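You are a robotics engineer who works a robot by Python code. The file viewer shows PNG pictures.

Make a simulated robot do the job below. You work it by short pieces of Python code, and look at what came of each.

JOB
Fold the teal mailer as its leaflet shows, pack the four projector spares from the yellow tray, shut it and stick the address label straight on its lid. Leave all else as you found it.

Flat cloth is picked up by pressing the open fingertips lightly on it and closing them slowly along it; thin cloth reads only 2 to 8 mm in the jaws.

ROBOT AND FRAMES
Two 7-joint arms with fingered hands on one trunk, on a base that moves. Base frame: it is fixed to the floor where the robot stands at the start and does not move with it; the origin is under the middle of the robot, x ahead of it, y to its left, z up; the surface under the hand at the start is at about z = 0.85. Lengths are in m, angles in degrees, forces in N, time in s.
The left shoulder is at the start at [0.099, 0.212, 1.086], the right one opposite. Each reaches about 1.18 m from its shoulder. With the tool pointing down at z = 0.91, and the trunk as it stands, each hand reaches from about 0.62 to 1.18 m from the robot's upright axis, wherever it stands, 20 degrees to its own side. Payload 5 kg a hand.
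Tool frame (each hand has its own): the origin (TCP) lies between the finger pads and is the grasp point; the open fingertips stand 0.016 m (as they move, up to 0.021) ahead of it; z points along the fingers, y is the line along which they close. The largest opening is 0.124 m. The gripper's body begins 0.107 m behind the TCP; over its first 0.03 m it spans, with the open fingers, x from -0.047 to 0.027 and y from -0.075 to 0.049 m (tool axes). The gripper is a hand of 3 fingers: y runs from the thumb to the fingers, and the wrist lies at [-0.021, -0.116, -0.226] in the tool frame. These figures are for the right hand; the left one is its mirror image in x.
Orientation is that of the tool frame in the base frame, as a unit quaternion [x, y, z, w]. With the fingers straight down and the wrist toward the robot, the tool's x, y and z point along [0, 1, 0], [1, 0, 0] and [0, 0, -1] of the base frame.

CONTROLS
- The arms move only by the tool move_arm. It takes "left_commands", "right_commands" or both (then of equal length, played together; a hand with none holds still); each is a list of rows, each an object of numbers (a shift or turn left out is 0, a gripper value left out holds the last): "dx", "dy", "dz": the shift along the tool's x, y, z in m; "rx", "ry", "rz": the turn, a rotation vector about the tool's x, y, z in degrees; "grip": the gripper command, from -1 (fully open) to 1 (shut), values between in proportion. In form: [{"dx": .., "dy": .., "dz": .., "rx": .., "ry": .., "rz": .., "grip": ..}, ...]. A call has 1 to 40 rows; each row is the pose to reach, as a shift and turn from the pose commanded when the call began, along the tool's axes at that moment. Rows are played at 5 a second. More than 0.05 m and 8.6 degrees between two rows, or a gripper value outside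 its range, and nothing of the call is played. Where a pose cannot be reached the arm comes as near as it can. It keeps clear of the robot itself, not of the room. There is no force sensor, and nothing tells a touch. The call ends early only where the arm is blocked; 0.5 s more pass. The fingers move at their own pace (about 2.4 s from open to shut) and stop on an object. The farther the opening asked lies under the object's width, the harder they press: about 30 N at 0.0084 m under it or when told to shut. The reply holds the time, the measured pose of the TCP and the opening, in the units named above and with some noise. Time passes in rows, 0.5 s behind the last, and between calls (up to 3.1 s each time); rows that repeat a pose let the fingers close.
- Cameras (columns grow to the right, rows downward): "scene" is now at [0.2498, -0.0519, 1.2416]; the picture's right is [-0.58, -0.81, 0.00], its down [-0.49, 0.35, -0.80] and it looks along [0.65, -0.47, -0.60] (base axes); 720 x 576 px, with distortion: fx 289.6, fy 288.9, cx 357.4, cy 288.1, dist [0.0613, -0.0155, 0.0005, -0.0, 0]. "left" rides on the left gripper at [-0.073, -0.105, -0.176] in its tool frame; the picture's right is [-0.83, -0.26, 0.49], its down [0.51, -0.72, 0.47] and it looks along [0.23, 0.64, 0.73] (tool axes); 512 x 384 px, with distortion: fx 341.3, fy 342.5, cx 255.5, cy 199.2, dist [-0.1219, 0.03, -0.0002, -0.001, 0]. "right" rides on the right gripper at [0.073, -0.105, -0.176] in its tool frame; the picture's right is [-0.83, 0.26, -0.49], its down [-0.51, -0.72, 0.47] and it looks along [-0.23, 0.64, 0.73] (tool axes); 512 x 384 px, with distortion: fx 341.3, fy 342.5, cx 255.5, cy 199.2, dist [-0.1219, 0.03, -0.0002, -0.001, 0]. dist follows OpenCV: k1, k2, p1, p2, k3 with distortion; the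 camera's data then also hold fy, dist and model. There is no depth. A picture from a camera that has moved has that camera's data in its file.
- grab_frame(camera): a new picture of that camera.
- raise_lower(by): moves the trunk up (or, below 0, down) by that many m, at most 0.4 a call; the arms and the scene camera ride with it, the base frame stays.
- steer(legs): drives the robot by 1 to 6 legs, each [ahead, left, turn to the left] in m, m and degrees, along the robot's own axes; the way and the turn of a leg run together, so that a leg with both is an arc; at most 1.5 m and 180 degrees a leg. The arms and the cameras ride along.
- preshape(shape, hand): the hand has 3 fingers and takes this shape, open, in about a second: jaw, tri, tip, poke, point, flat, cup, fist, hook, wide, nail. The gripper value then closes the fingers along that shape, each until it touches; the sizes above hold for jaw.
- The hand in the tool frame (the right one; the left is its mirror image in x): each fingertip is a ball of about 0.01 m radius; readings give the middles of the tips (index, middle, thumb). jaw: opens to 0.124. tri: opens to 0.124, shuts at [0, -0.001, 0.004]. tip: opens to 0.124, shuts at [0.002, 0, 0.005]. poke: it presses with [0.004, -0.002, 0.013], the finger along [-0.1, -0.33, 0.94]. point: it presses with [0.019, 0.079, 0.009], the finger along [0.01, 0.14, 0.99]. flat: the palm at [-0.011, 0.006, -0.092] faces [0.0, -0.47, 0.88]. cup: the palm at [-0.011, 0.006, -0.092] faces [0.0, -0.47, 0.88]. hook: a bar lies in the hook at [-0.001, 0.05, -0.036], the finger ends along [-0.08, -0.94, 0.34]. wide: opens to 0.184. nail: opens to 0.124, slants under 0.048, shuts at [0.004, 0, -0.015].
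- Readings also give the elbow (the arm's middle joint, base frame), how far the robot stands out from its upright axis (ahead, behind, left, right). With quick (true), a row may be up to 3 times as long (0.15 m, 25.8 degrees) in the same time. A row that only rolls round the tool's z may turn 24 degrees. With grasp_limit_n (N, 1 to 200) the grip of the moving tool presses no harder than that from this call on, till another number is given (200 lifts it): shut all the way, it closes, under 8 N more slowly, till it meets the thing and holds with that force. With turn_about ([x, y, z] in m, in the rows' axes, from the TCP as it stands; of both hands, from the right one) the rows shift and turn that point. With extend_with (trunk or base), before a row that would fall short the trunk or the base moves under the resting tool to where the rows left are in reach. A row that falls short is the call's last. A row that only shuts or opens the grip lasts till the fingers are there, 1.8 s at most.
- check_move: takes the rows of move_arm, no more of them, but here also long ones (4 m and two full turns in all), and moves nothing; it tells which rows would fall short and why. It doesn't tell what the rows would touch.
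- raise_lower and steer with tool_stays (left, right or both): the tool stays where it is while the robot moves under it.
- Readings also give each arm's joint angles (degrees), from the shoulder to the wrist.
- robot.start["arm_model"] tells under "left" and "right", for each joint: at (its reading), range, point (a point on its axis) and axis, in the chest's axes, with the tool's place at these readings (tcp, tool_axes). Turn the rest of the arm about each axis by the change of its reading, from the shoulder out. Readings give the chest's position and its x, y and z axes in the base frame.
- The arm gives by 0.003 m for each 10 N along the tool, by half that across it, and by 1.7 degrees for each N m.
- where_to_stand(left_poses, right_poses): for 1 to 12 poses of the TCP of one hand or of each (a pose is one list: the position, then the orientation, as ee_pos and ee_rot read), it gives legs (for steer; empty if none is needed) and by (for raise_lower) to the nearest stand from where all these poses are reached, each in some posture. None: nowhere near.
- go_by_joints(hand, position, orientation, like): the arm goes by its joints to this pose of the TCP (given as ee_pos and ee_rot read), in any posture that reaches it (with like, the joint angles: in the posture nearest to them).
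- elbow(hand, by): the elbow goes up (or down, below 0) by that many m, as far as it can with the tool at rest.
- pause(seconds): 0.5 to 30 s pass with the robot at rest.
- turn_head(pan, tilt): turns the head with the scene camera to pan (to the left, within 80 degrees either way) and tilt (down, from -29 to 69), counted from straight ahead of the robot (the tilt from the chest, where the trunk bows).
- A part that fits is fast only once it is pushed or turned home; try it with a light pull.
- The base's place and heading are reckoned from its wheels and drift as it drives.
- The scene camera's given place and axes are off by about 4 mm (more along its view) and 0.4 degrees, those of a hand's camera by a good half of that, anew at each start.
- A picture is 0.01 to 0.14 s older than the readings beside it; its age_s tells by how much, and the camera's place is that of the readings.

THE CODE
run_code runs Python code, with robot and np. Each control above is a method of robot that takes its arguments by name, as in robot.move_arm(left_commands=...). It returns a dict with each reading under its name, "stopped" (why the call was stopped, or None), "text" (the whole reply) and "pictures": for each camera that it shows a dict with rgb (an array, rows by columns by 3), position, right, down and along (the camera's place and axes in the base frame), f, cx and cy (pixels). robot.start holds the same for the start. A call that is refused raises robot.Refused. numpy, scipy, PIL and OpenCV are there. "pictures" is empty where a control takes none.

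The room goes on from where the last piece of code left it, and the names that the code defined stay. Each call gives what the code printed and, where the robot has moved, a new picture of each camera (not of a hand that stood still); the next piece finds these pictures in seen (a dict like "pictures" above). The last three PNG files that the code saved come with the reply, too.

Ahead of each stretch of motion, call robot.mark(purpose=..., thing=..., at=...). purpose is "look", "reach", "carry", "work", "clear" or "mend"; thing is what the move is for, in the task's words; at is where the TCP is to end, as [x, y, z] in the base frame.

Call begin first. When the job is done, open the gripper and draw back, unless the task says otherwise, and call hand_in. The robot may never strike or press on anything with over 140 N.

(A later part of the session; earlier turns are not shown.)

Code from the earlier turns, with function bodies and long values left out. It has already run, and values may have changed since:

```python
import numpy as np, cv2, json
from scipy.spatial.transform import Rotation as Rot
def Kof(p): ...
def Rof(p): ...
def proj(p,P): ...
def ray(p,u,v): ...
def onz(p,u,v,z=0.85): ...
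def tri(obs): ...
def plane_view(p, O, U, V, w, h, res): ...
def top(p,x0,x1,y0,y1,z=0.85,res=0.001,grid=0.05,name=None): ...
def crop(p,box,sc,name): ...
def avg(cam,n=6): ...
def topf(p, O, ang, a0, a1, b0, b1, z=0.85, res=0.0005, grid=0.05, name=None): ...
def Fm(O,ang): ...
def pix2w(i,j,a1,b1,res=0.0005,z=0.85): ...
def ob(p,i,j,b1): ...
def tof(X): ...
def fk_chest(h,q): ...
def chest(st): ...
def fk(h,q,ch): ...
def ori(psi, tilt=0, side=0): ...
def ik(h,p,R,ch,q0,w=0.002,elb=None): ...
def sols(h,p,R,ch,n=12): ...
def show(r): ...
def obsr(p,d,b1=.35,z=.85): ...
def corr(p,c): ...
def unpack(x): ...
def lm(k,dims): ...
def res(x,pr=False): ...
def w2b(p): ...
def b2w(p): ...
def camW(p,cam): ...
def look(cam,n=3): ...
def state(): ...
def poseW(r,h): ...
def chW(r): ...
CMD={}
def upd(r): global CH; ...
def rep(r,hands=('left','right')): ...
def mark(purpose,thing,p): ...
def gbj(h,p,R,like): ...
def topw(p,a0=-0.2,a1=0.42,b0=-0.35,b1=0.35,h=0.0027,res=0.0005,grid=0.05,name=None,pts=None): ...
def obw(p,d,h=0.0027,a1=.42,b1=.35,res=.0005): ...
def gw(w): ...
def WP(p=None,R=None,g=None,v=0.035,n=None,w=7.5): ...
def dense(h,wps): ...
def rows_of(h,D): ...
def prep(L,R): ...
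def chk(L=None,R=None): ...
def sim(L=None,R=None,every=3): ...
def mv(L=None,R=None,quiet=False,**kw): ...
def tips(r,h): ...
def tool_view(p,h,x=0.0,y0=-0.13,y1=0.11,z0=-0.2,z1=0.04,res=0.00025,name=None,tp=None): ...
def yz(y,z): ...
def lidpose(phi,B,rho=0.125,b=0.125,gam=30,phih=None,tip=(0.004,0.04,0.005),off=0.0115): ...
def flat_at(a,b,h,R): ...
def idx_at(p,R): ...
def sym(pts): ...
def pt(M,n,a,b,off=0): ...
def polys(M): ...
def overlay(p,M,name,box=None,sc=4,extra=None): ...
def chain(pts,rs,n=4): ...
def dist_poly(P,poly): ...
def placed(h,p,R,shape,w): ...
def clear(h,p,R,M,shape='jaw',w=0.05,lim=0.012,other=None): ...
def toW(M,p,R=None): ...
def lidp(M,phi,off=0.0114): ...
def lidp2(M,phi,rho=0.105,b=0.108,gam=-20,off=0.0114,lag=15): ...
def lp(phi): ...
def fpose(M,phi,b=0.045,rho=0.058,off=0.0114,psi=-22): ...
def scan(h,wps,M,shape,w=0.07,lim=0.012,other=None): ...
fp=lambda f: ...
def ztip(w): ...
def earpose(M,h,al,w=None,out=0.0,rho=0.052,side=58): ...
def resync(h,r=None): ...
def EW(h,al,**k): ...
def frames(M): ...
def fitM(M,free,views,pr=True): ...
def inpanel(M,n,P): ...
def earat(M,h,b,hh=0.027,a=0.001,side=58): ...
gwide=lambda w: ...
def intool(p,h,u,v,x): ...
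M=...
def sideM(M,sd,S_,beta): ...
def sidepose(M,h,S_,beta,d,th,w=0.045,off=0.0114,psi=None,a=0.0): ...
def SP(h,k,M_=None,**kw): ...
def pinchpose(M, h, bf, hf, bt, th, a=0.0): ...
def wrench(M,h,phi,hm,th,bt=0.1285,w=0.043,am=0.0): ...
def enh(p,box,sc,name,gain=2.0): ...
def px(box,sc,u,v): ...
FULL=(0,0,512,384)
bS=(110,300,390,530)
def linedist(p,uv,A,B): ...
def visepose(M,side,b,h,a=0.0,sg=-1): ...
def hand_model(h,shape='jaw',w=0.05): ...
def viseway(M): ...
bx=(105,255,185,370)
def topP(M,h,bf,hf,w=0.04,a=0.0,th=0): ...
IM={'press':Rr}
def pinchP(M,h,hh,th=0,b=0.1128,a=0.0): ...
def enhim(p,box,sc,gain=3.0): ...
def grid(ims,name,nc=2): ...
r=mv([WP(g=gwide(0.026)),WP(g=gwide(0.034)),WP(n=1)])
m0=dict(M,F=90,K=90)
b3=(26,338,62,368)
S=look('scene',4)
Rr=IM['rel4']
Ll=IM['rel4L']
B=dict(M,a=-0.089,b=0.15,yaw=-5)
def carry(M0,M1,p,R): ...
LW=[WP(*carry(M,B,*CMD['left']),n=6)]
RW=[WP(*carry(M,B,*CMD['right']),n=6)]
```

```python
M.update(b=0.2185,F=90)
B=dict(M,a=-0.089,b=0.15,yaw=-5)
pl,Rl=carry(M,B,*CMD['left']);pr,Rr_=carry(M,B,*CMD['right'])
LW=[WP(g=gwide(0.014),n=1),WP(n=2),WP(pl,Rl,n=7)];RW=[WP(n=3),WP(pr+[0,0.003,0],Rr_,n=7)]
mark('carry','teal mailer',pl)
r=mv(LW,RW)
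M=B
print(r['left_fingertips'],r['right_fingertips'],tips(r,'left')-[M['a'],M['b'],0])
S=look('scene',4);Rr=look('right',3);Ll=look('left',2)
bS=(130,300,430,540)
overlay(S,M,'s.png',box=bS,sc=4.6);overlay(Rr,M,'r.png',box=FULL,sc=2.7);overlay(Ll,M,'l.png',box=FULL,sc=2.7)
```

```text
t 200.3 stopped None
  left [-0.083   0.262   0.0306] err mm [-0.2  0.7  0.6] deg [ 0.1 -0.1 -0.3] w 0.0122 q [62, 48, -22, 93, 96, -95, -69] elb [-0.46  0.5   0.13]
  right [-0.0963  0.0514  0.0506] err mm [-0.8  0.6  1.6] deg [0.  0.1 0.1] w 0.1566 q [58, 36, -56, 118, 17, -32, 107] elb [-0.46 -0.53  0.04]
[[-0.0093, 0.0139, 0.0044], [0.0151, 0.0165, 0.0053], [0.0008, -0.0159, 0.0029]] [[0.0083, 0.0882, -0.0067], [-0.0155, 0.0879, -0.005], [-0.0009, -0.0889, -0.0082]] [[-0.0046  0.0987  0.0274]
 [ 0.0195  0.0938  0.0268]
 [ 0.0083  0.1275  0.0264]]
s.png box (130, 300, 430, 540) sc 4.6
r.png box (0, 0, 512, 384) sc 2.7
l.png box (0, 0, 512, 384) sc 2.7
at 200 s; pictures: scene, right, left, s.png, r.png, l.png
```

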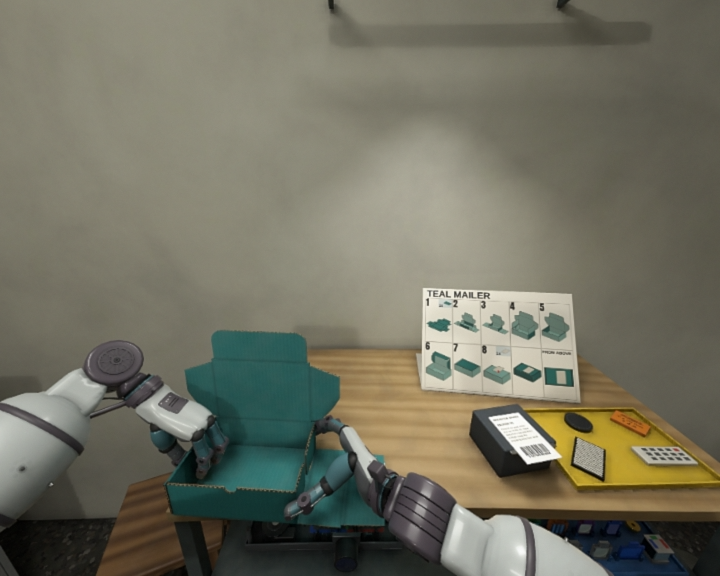

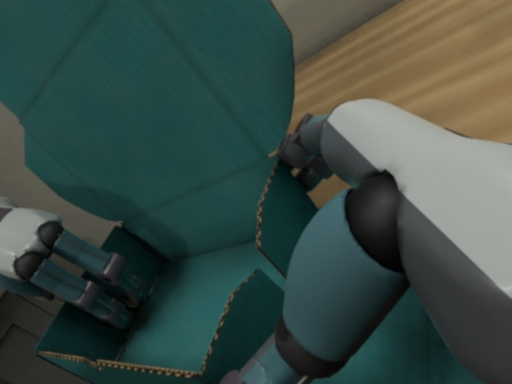

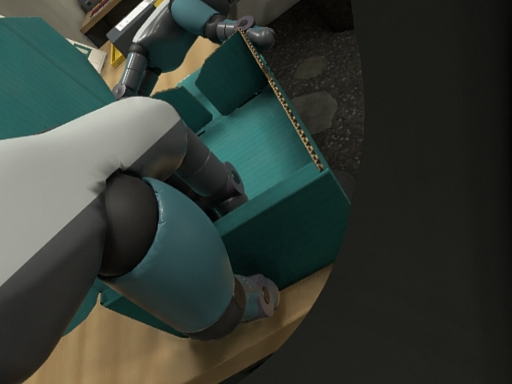

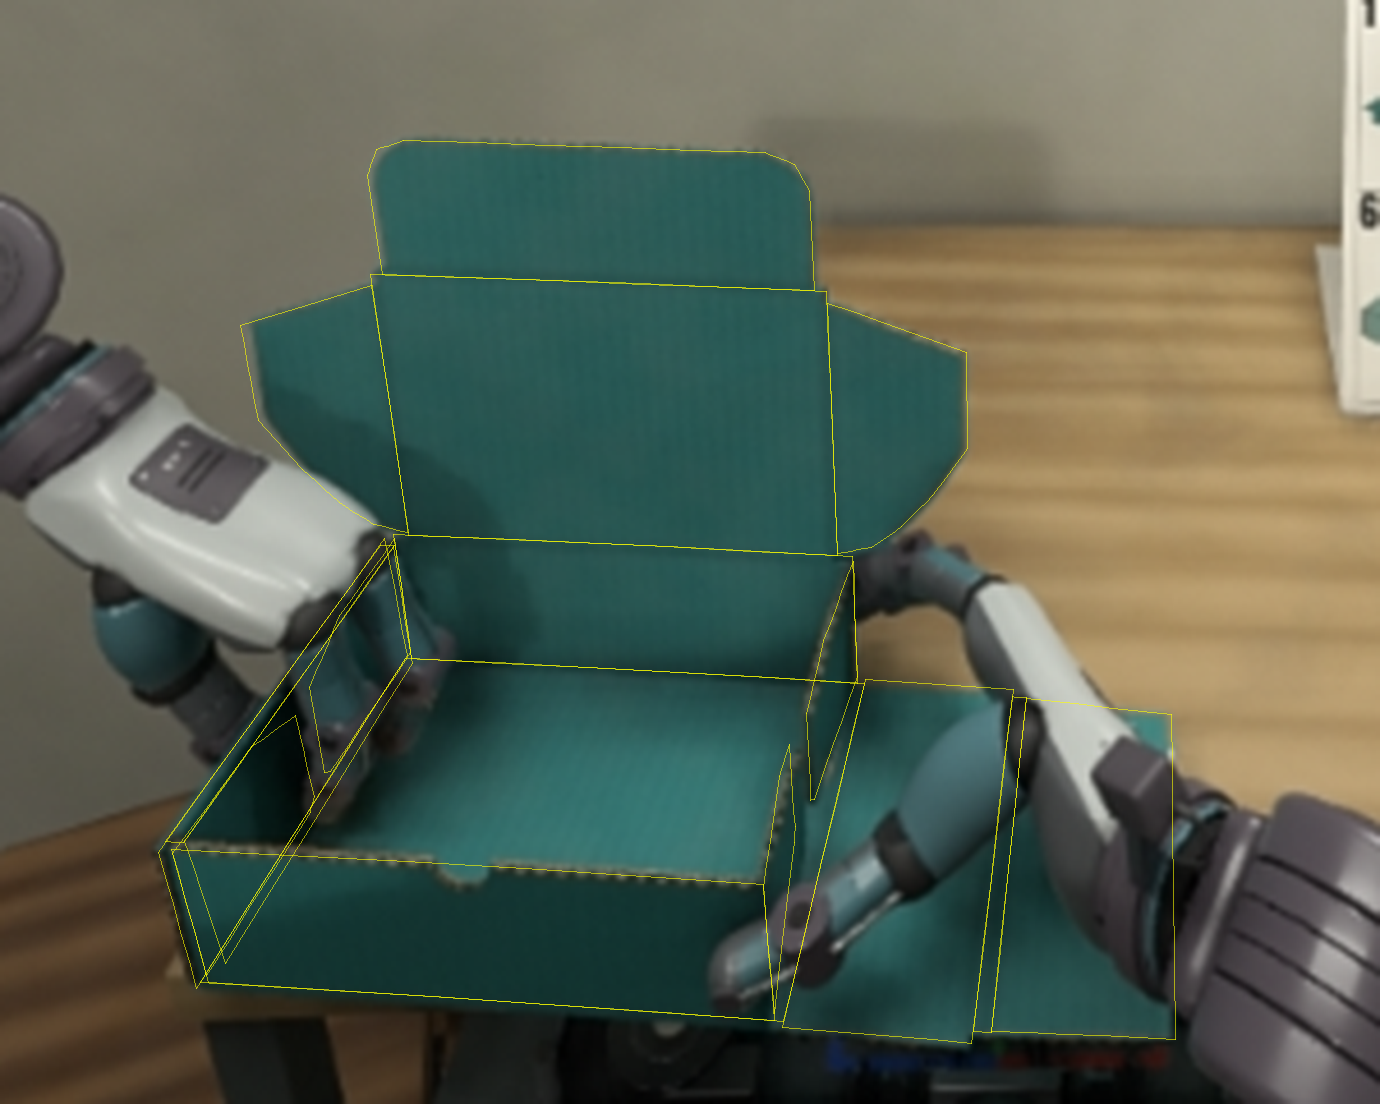

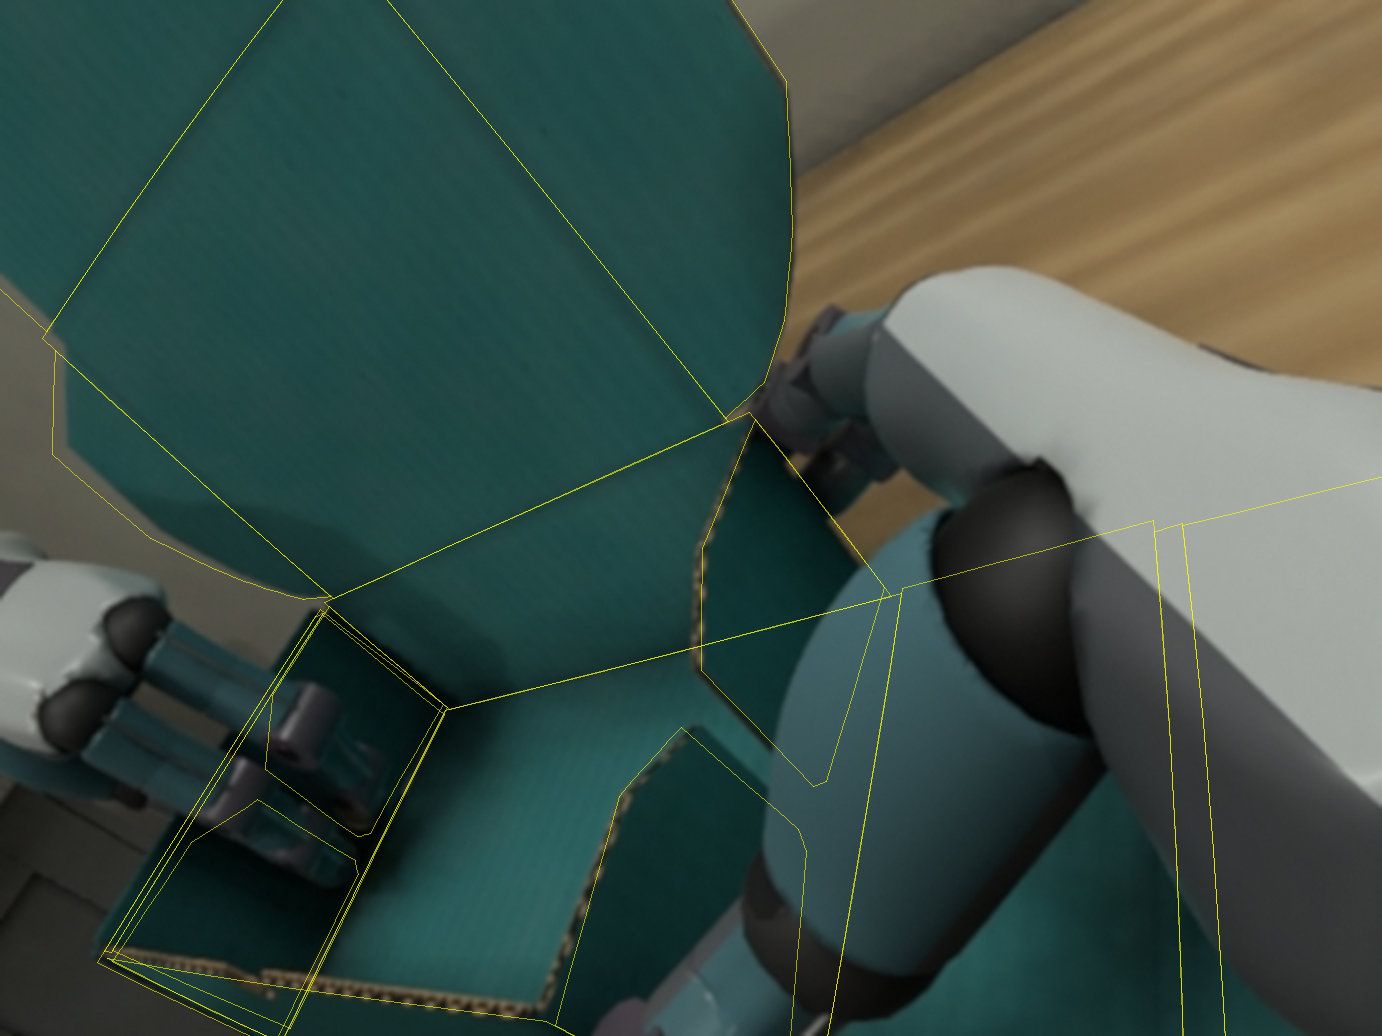

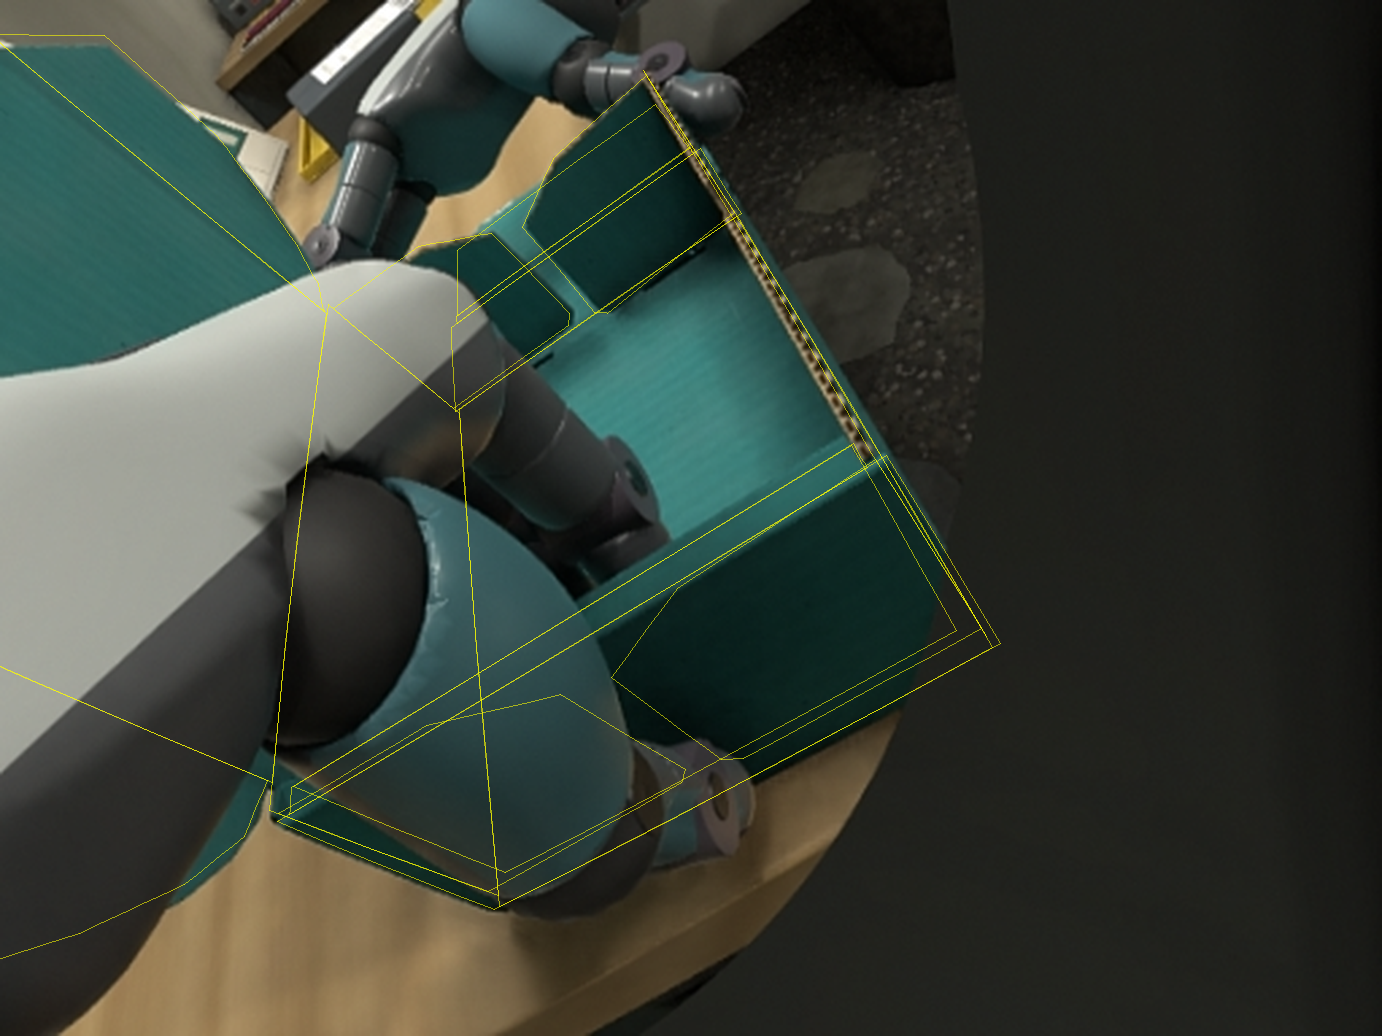

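```python
M.update(a=-0.0895,b=0.1497,yaw=-5.1,F=90,K=90)
TP=lambda bf,hf,th=10:WP(*topP(M,'left',bf,hf,0.04,th=th),g=gwide(0.04))
LW=[TP(0.084,0.048,6),TP(0.088,0.080,8),TP(0.102,0.096),TP(0.1125,0.096)]
chk(LW+[TP(0.107,0.071)])
mark('reach','top strip of the left side wall',LW[-1]['p'])
r=mv(LW,[WP(g=gwide(0.153))])
print(r['left_fingertips'],r['right_fingertips'],tips(r,'left')-[M['a'],M['b'],0])
IM['open']=Rr=look('right',4);Ll=look('left',2)
overlay(Rr,dict(M,TL=50,IL=80,SL=88),'r.png',box=(0,180,240,384),sc=5);overlay(Ll,dict(M,TL=50,IL=80,SL=88),'l.png',box=FULL,sc=2.7)
```

```text
5 rows: every row is in reach
left fingertips at the last pose, as now bent (base frame): [[0.733, 0.102, 0.918], [0.755, 0.091, 0.919], [0.755, 0.127, 0.915]]
t 201.8 stopped None
  left [-0.0805  0.2924  0.0963] err mm [-0.2  0.   0.6] deg [-0.1 -0.1 -0. ] w 0.0381 q [65, 50, -18, 90, 104, -100, -68] elb [-0.46  0.51  0.15]
  right [-0.0963  0.0512  0.0503] err mm [-0.8  0.4  1.3] deg [0.  0.1 0.1] w 0.152 q [58, 36, -56, 118, 17, -32, 107] elb [-0.46 -0.53  0.04]
[[-0.0081, 0.0296, 0.0042], [0.0157, 0.0305, 0.0053], [0.0006, -0.0303, 0.0047]] [[0.008, 0.0847, -0.004], [-0.0159, 0.0861, -0.0042], [-0.0012, -0.0857, -0.0054]] [[-0.0018  0.1137  0.0973]
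 [ 0.0218  0.1105  0.0965]
 [ 0.0122  0.1715  0.0864]]
r.png box (0, 180, 240, 384) sc 5
l.png box (0, 0, 512, 384) sc 2.7
at 202 s; pictures: scene, right, left, r.png, l.png
```

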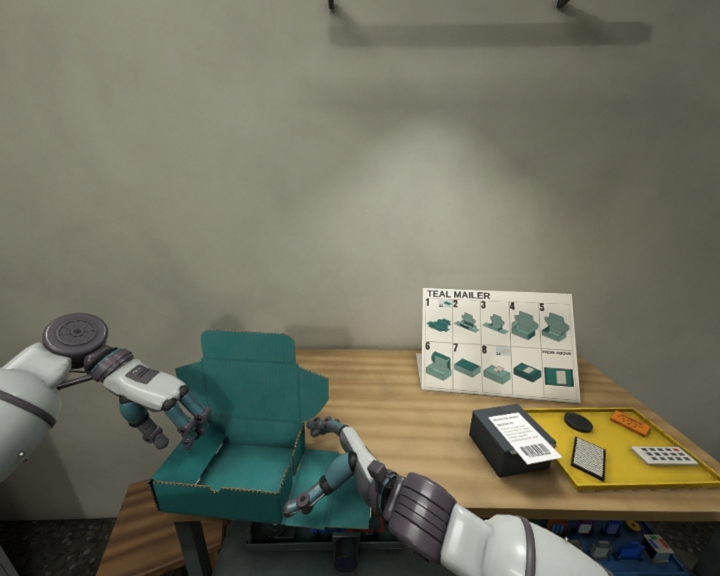

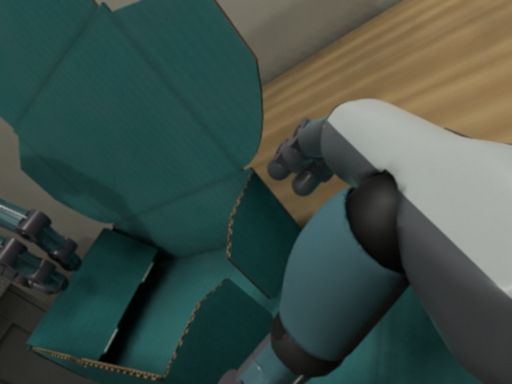

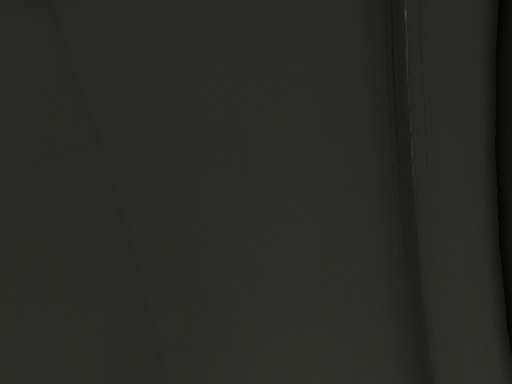

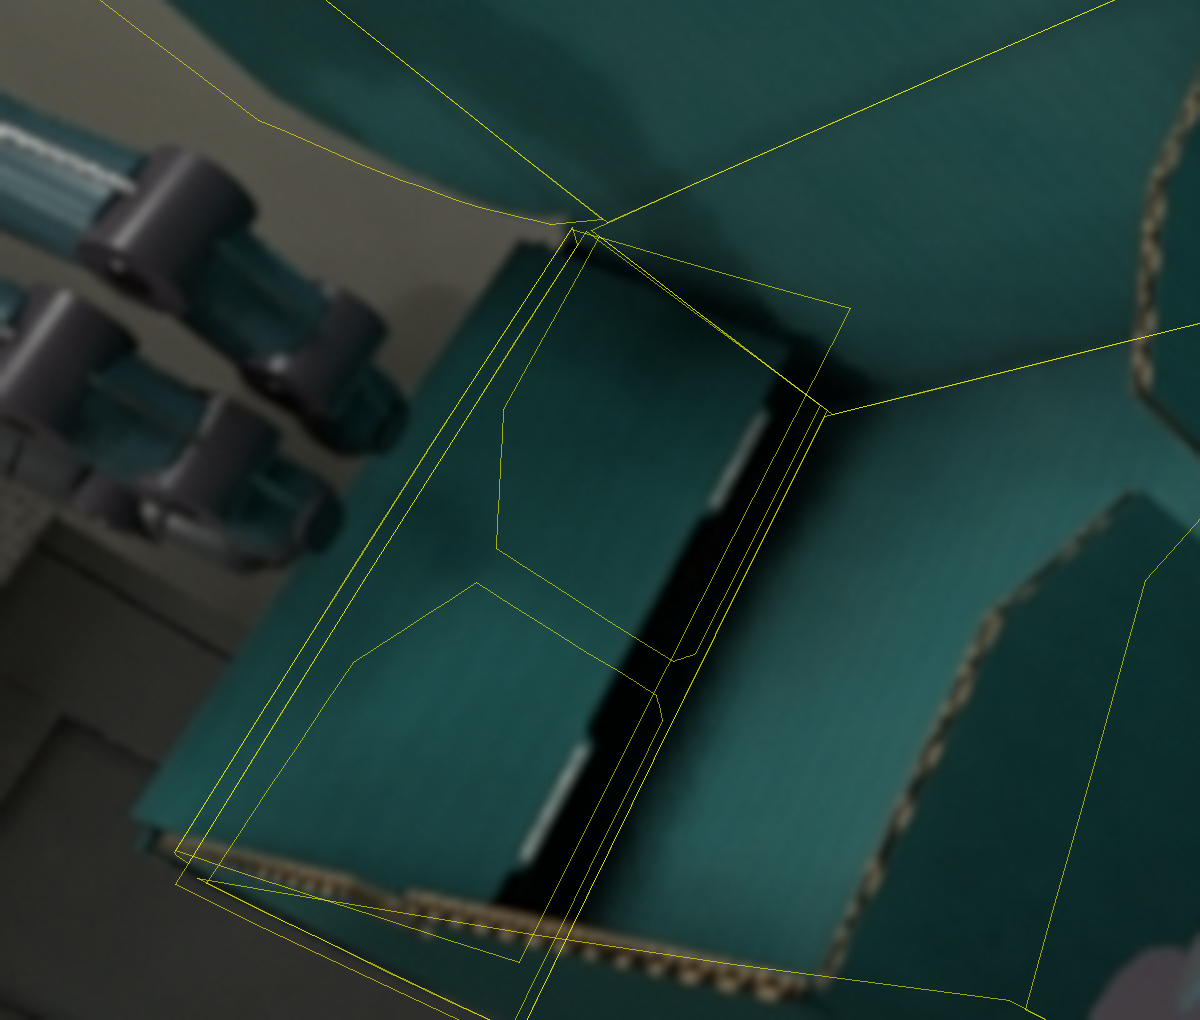

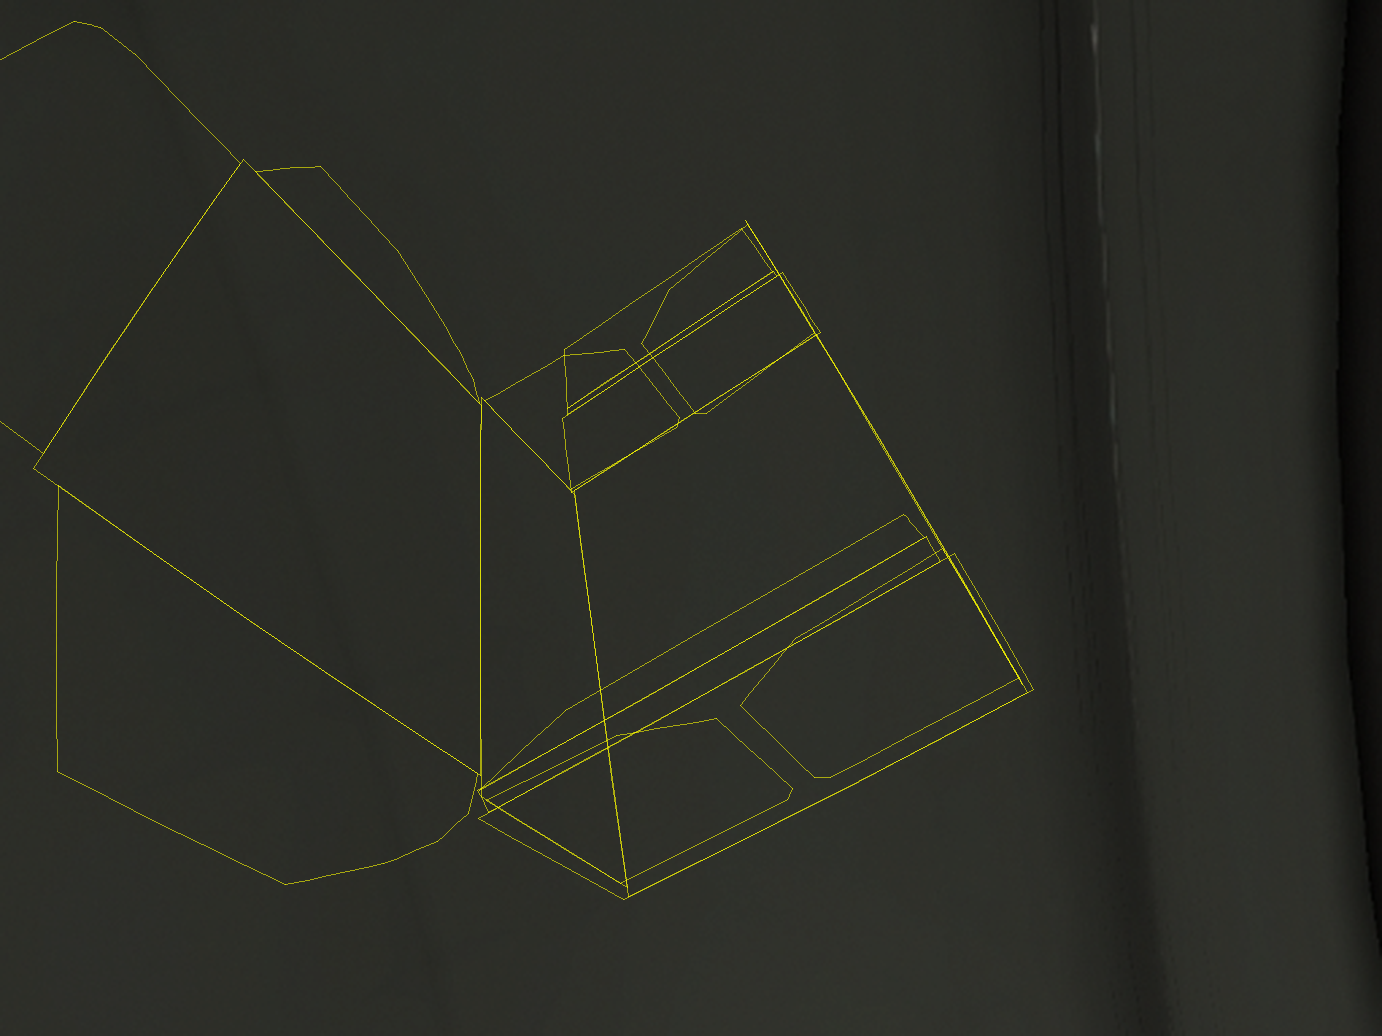

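```python
S=look('scene',6);Rr=IM['open']
enh(S,bS,4.6,'s.png',1.6);enh(Rr,(0,0,400,384),3.2,'r.png',2.2)
```

```text
at 202 s; pictures: s.png, r.png
```

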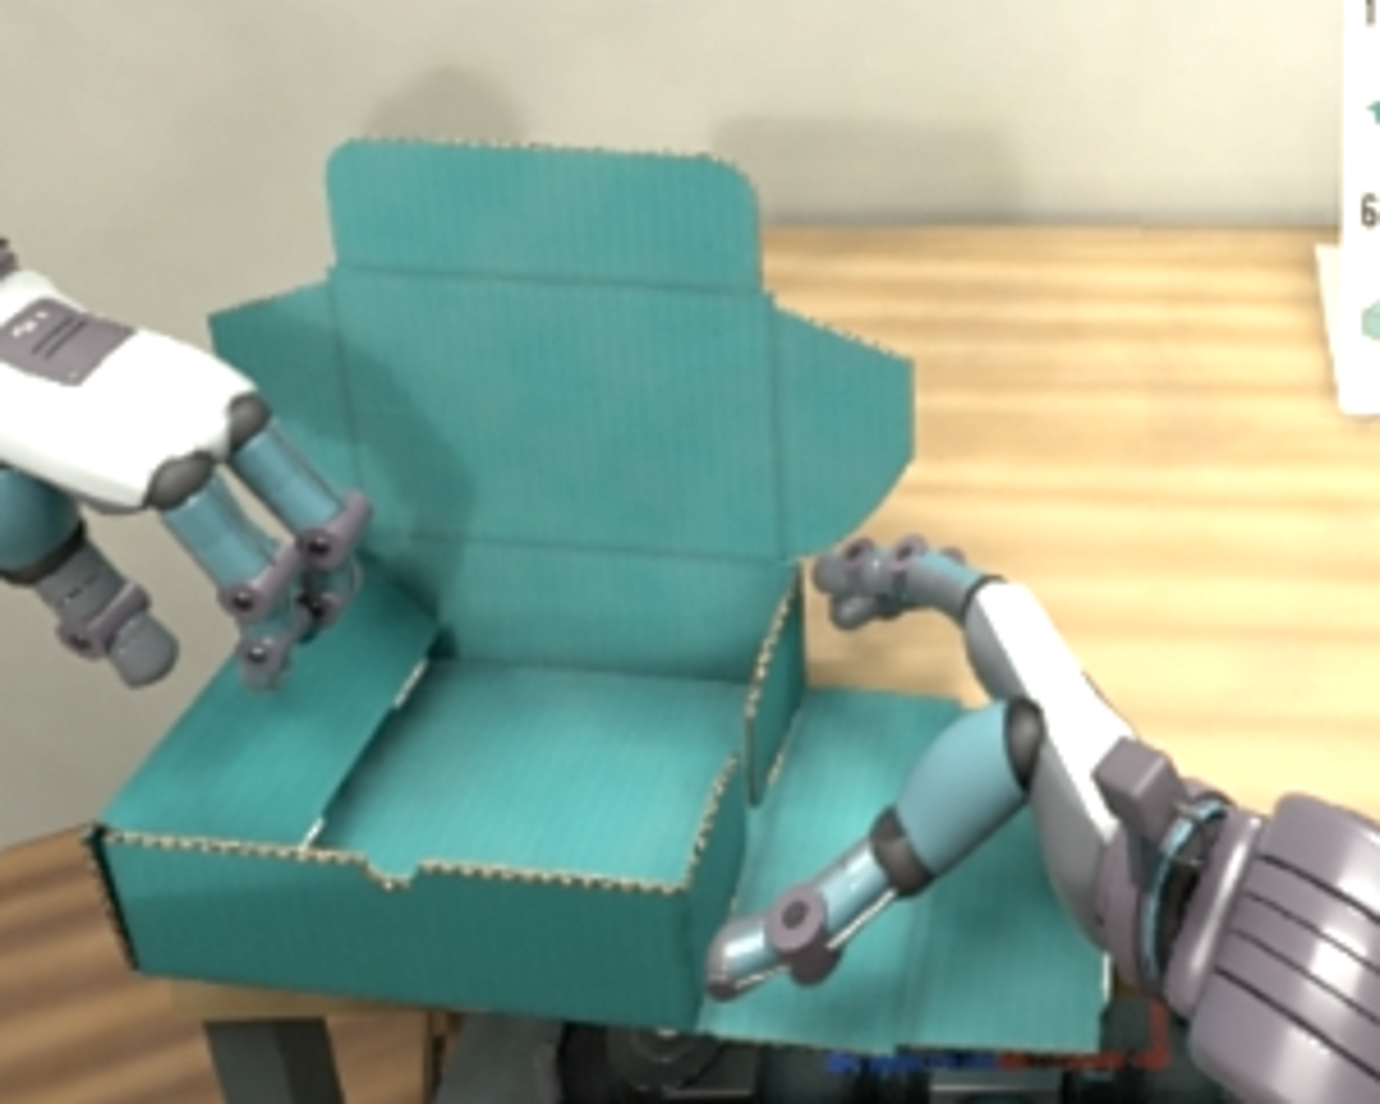

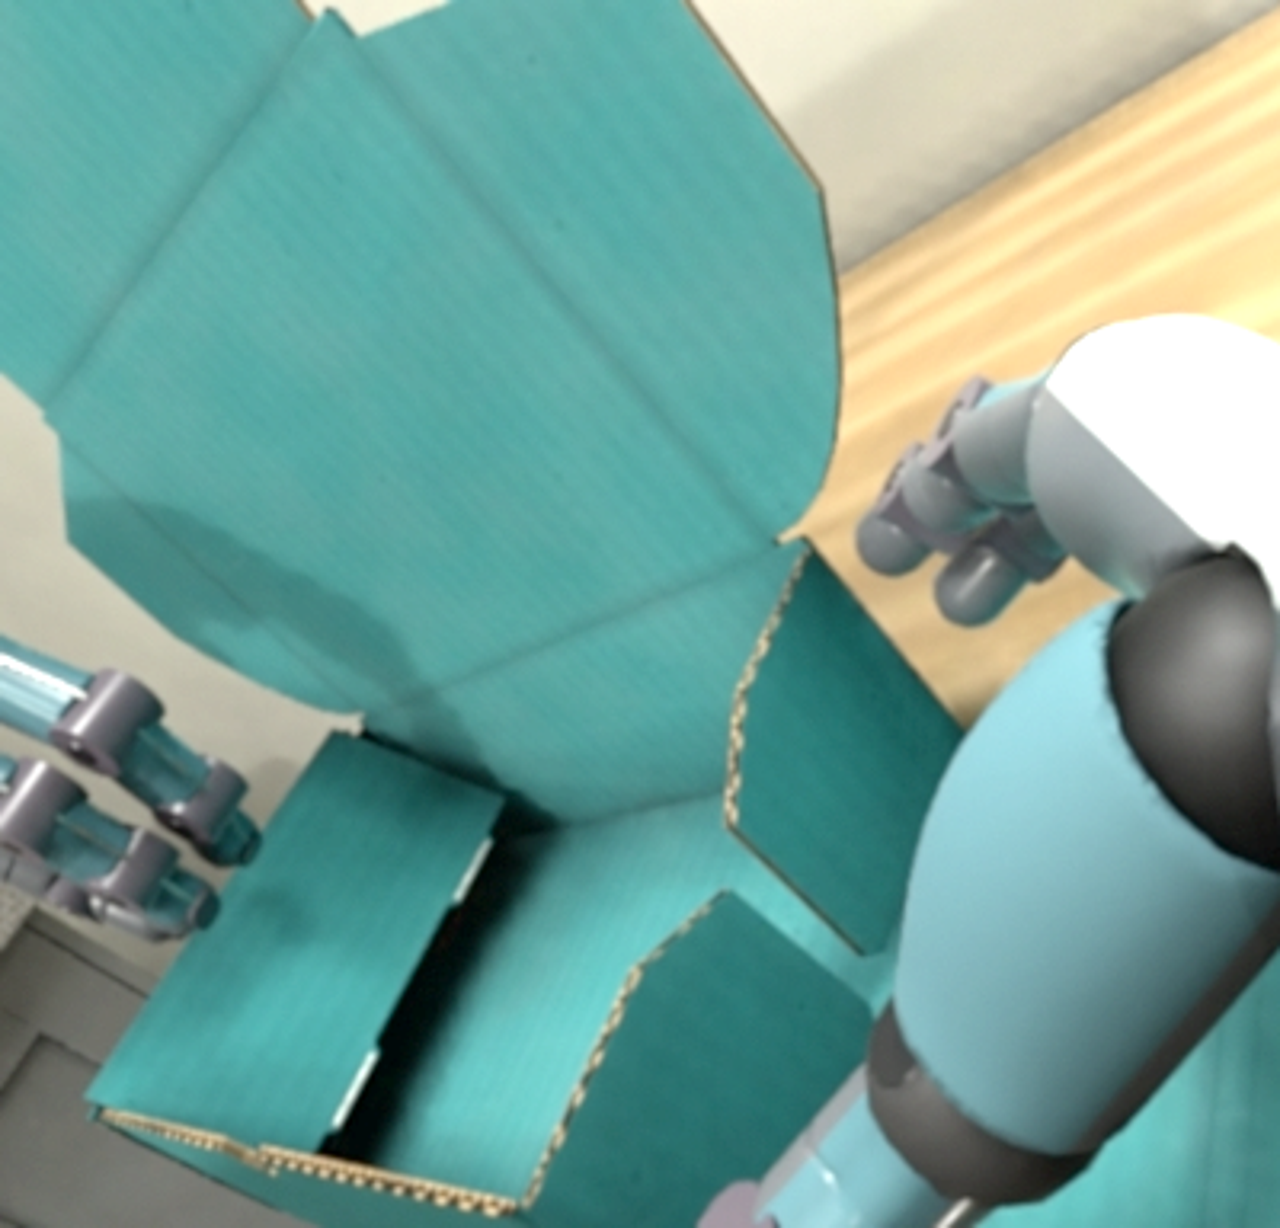

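```python
bR=(0,0,400,384)
views=[(Rr,bR,3.2,[('IL',-0.051,0.270,338,1125),('IL',-0.028,0.270,373,1052),('IL',0.028,0.270,458,898),('IL',0.051,0.270,488,842),('IL',0.0686,0.2675,507,797),('SL',-0.076,0.19,92,1117),('F',-0.1465,-0.113,522,1208),('K',0.1485,-0.113,805,540),('lid',0.292,-0.1056,330,8),('lid',0.292,0.1056,43,413),('wR',0.2125,-0.169,820,190),('IL',0.0715,0.197,335,733),('eKR',0.1294,-0.183,731,825),('eFR',-0.1294,-0.183,725,893)]),
(S,bS,4.6,[('F',-0.1465,0.113,105,835),('F',-0.074,0.113,137,966),('F',-0.1465,-0.113,686,888),('F',-0.074,-0.113,695,1028),('K',0.1485,-0.113,801,563),('lid',0.292,0.1056,329,266),('lid',0.292,-0.1056,773,295),('wL',0.2639,0.169,209,316),('wR',0.2639,-0.169,913,358),('IL',0.0686,0.2675,440,628),('IL',0.0395,0.270,412,682),('IL',-0.028,0.270,319,824),('SL',-0.076,0.19,88,830),('IR',-0.0686,-0.2675,1100,1050)])]
Mf=fitM(dict(M,b=0.173,TL=50,IL=80,SL=88),['a','b','yaw','SL','IL','F','K','lid','eFR','eKR'],views)
overlay(Rr,Mf,'r.png',box=bR,sc=3.2);print(tips(r,'left'))
```

```text
{'a': -0.0865, 'b': 0.1767, 'yaw': -7.1, 'K': 86.3, 'lid': -0.0, 'wL': 2.0, 'SL': 85.7, 'F': 91.6, 'eFL': 90, 'eKL': 90, 'eFR': 95.1, 'eKR': 92.7, 'TL': 50, 'IL': 90.9} res [-0.4  0.5  0.5  1.   0.2  0.2  0.6 -0.2 -0.2  0.1 -0.6  1.2 -0.7  0.2 -0.3 -2.2 -0.6 -0.9  0.2  1.9 -0.3 -3.5  0.5 -1.2  0.1  0.8 -0.1 -0.6  0.8
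 -1.3  1.6  0.2 -0.6 -0.8  0.3 -0.3  0.2 -0.8 -0.1 -0.4  0.3 -0.9 -1.1 -0.7  0.1 -0.6  0.2 -1.  -0.2 -0.9 -0.  -1.4 -2.3  1.3 -0.5  2.4]
r.png box (0, 0, 400, 384) sc 3.2
[[-0.0913  0.2634  0.0973]
 [-0.0677  0.2602  0.0965]
 [-0.0773  0.3212  0.0864]]
at 202 s; pictures: r.png
```

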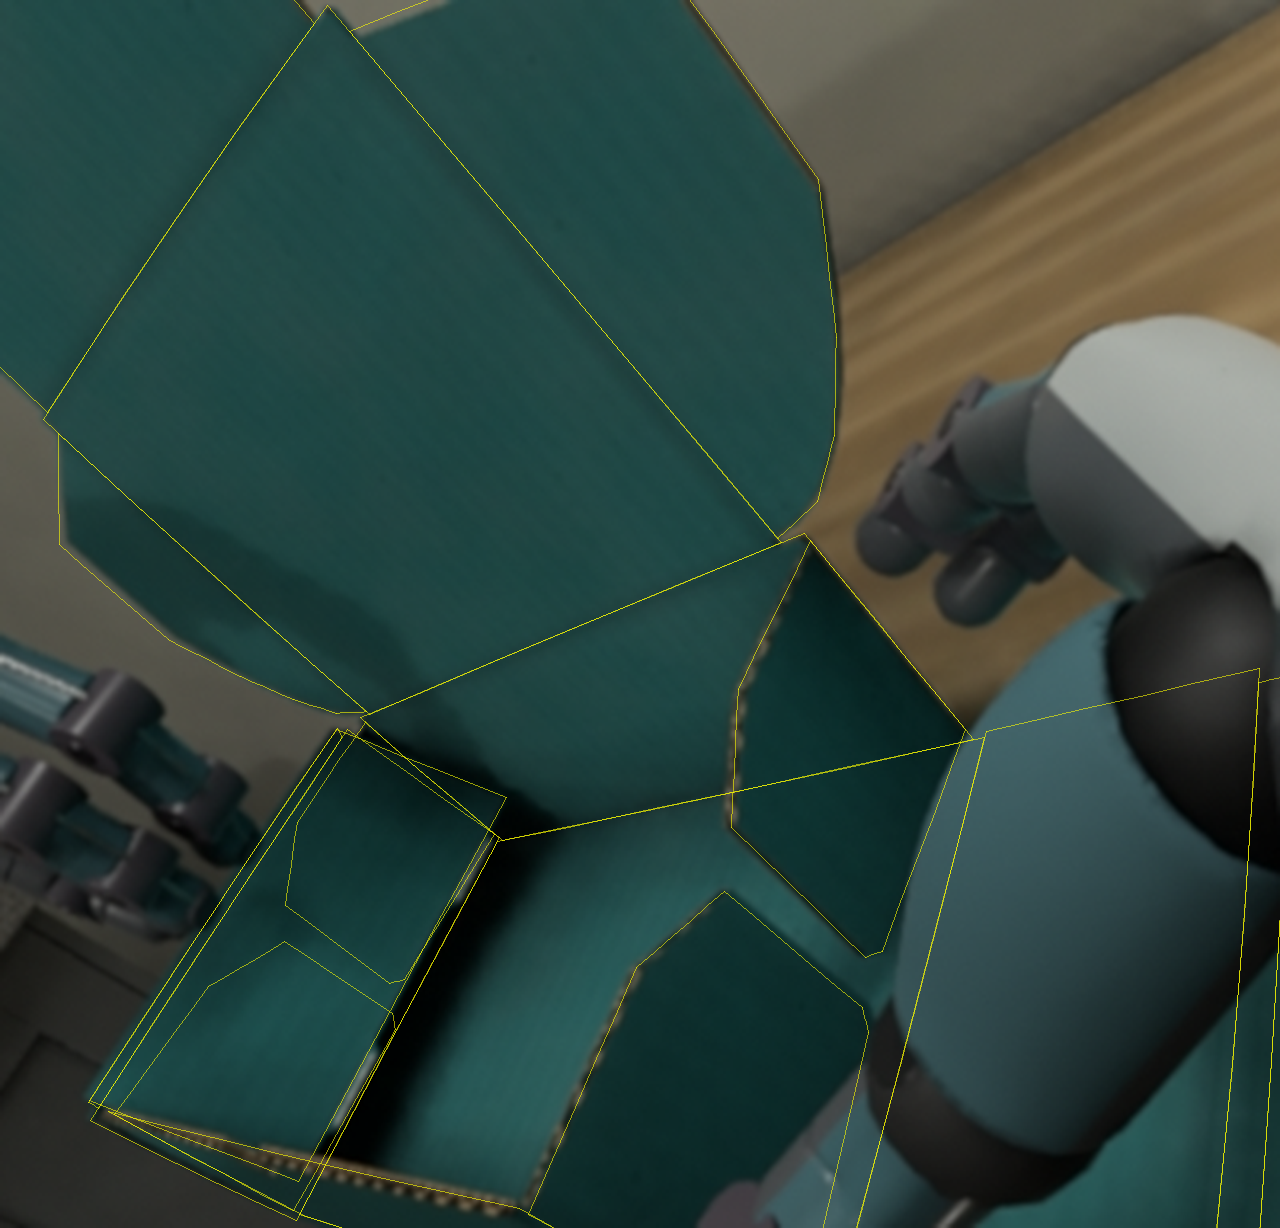

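```python
M.update(a=-0.0865,b=0.1767,yaw=-7.1,F=91,K=87,eFR=95,eKR=93)
TP=lambda bf,hf,th=6:WP(*topP(M,'left',bf,hf,0.04,a=0.012,th=th),g=gwide(0.04))
LW=[TP(0.108,0.098),TP(0.116,0.095),TP(0.1145,0.086)]
pV,RV=visepose(M,70,-0.097,0.049,0.001)
RW=[WP(g=gwide(0.176),n=2),WP(pV,RV,n=3),WP(g=gwide(0.153)),WP(n=3)]
chk(LW+[TP(0.106,0.070)],RW)
print(clear('left',LW[-1]['p'],LW[-1]['R'],dict(M,K=91),'wide',0.04,0.02))
```

```text
9 rows: every row is in reach
left fingertips at the last pose, as now bent (base frame): [[0.754, 0.105, 0.92], [0.774, 0.095, 0.92], [0.787, 0.155, 0.915]]
right fingertips at the last pose, as now bent (base frame): [[0.741, -0.117, 0.908], [0.738, -0.124, 0.885], [0.585, -0.045, 0.9]]
[('index', 'eFL', 17), ('index', 'eKL', 17), ('index', 'SL', 0), ('index', 'TL', 0), ('index', 'IL', 1), ('middle', 'eKL', 5), ('middle', 'SL', 0), ('middle', 'TL', 0), ('middle', 'IL', 1)]
at 202 s; pictures: scene
```

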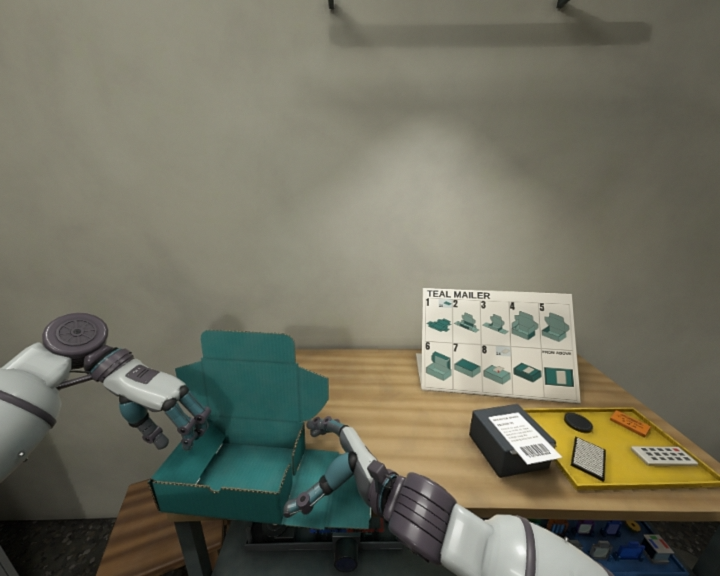

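```python
mark('reach','top strip of the left side wall',LW[-1]['p'])
r=mv(LW,RW)
print(r['left_fingertips'],r['right_fingertips'],tips(r,'left')-[M['a'],M['b'],0])
IM['touch']=Rr=look('right',4)
overlay(Rr,dict(M,TL=60,IL=88,SL=88,K=90),'r.png',box=(0,100,340,384),sc=4)
```

```text
t 205.6 stopped None
  left [-0.0599  0.3196  0.0916] err mm [0.2 0.2 3.8] deg [-0.3 -0.2  0.1] w 0.0397 q [70, 52, -25, 85, 103, -100, -73] elb [-0.44  0.52  0.18]
  right [-0.0975  0.0814  0.0496] err mm [-0.   1.1  0.6] deg [ 0.1 -0.4 -0.2] w 0.1532 q [56, 30, -54, 118, 10, -36, 109] elb [-0.46 -0.49  0.01]
[[-0.0095, 0.0308, 0.0047], [0.015, 0.0287, 0.0054], [0.0007, -0.0307, 0.0033]] [[0.0094, 0.0878, -0.007], [-0.0145, 0.0837, -0.0022], [0.0, -0.0864, -0.0072]] [[0.0134 0.1131 0.0903]
 [0.0379 0.1121 0.0894]
 [0.031  0.1727 0.085 ]]
r.png box (0, 100, 340, 384) sc 4
at 206 s; pictures: scene, right, left, r.png
```

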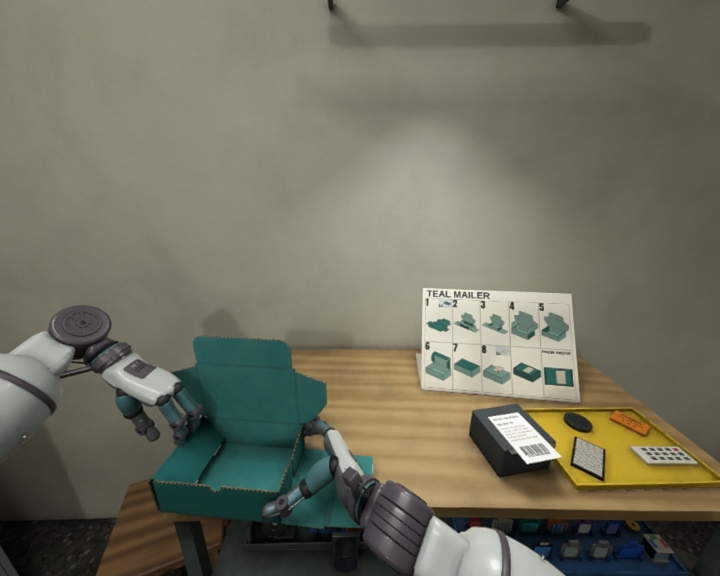

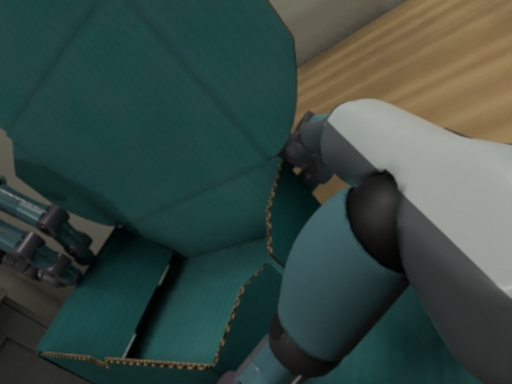

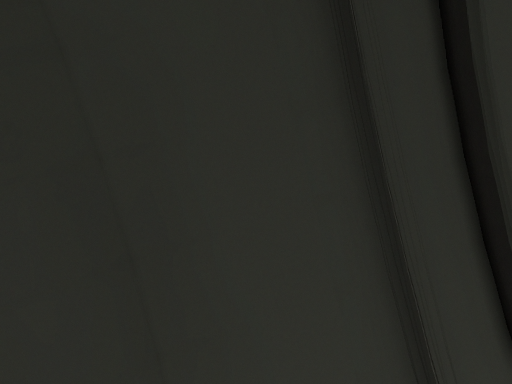

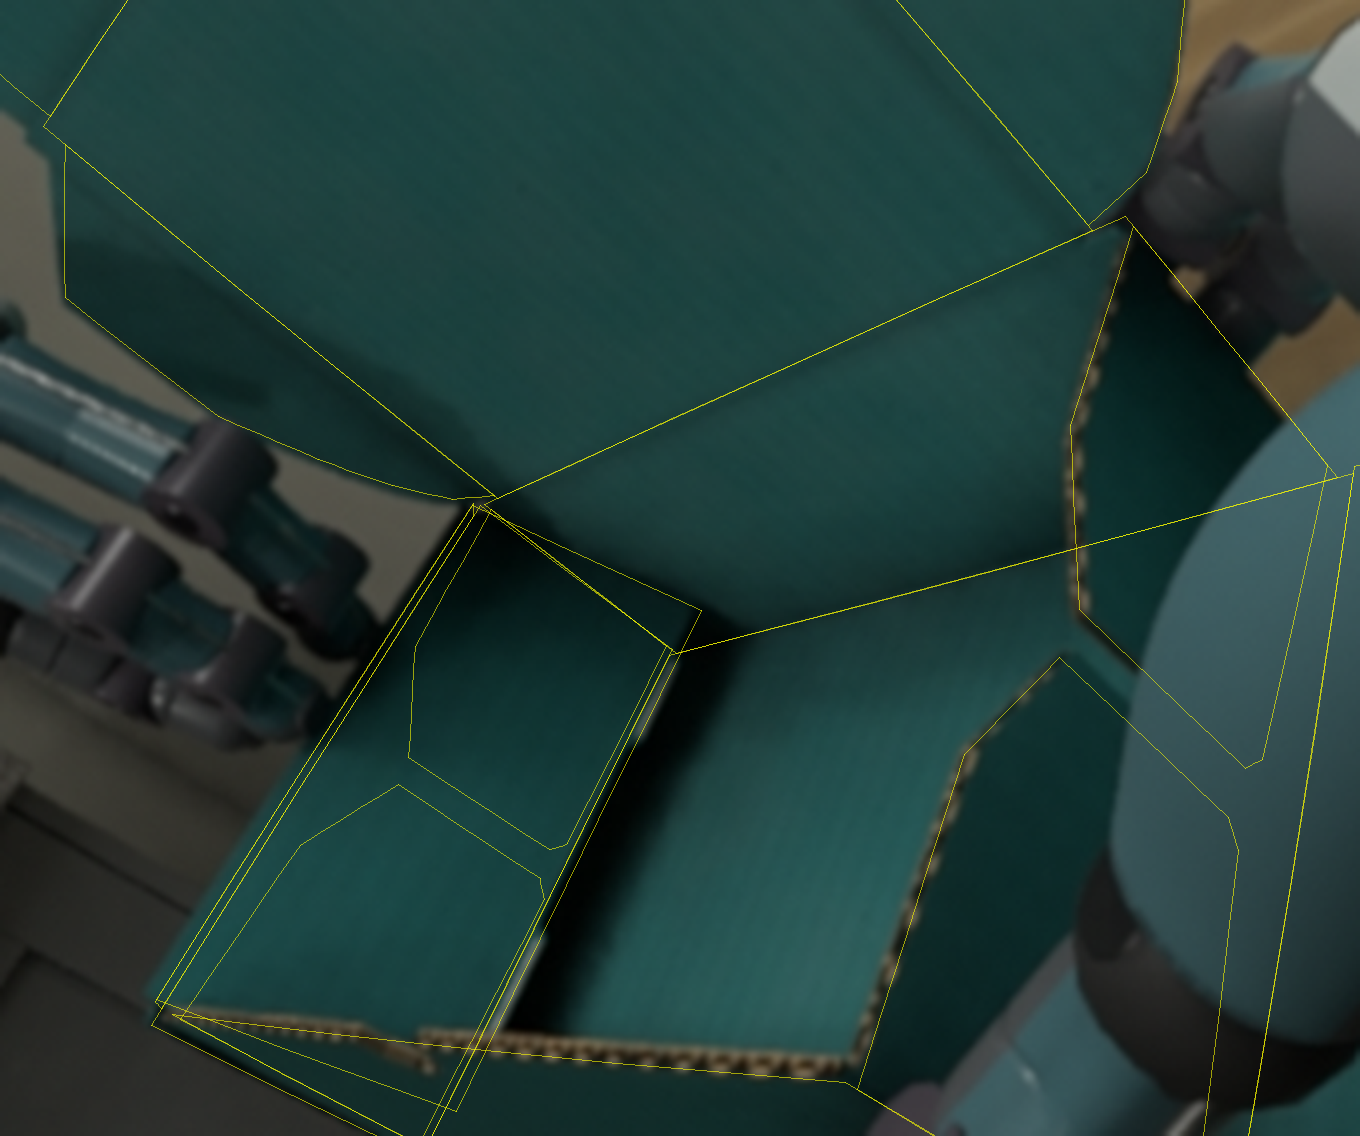

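```python
LW=[TP(0.112,0.082),TP(0.109,0.077),TP(0.107,0.073),TP(0.106,0.070),WP(n=3)]
mark('work','top strip of the left side wall',LW[-2]['p'])
r=mv(LW,[WP(g=gwide(0.158))])
print(r['left_fingertips'],r['right_fingertips'],tips(r,'left')-[M['a'],M['b'],0])
IM['press2']=Rr=look('right',4)
enh(Rr,(0,180,240,384),5,'r.png',3);grid([enhim(IM[k],b3,13,2.5) for k in['touch','press2']],'g.png',2)
```

```text
t 208.3 stopped None
  left [-0.0611  0.312   0.0881] err mm [ 0.1  1.  16.3] deg [-1.6 -1.   0. ] w 0.0396 q [70, 52, -24, 85, 103, -99, -74] elb [-0.45  0.51  0.17]
  right [-0.0978  0.0817  0.0496] err mm [-0.3  1.3  0.6] deg [-0.  -0.3 -0. ] w 0.1574 q [56, 31, -55, 117, 11, -36, 108] elb [-0.46 -0.49  0.01]
[[-0.0079, 0.0287, 0.0046], [0.0149, 0.0291, 0.0043], [-0.001, -0.031, 0.0037]] [[0.0092, 0.0888, -0.0066], [-0.015, 0.0886, -0.0065], [0.0003, -0.0903, -0.0082]] [[0.014  0.1074 0.0871]
 [0.0366 0.1042 0.0879]
 [0.0283 0.1654 0.0804]]
at 208 s; pictures: scene, right, left, r.png, g.png
```

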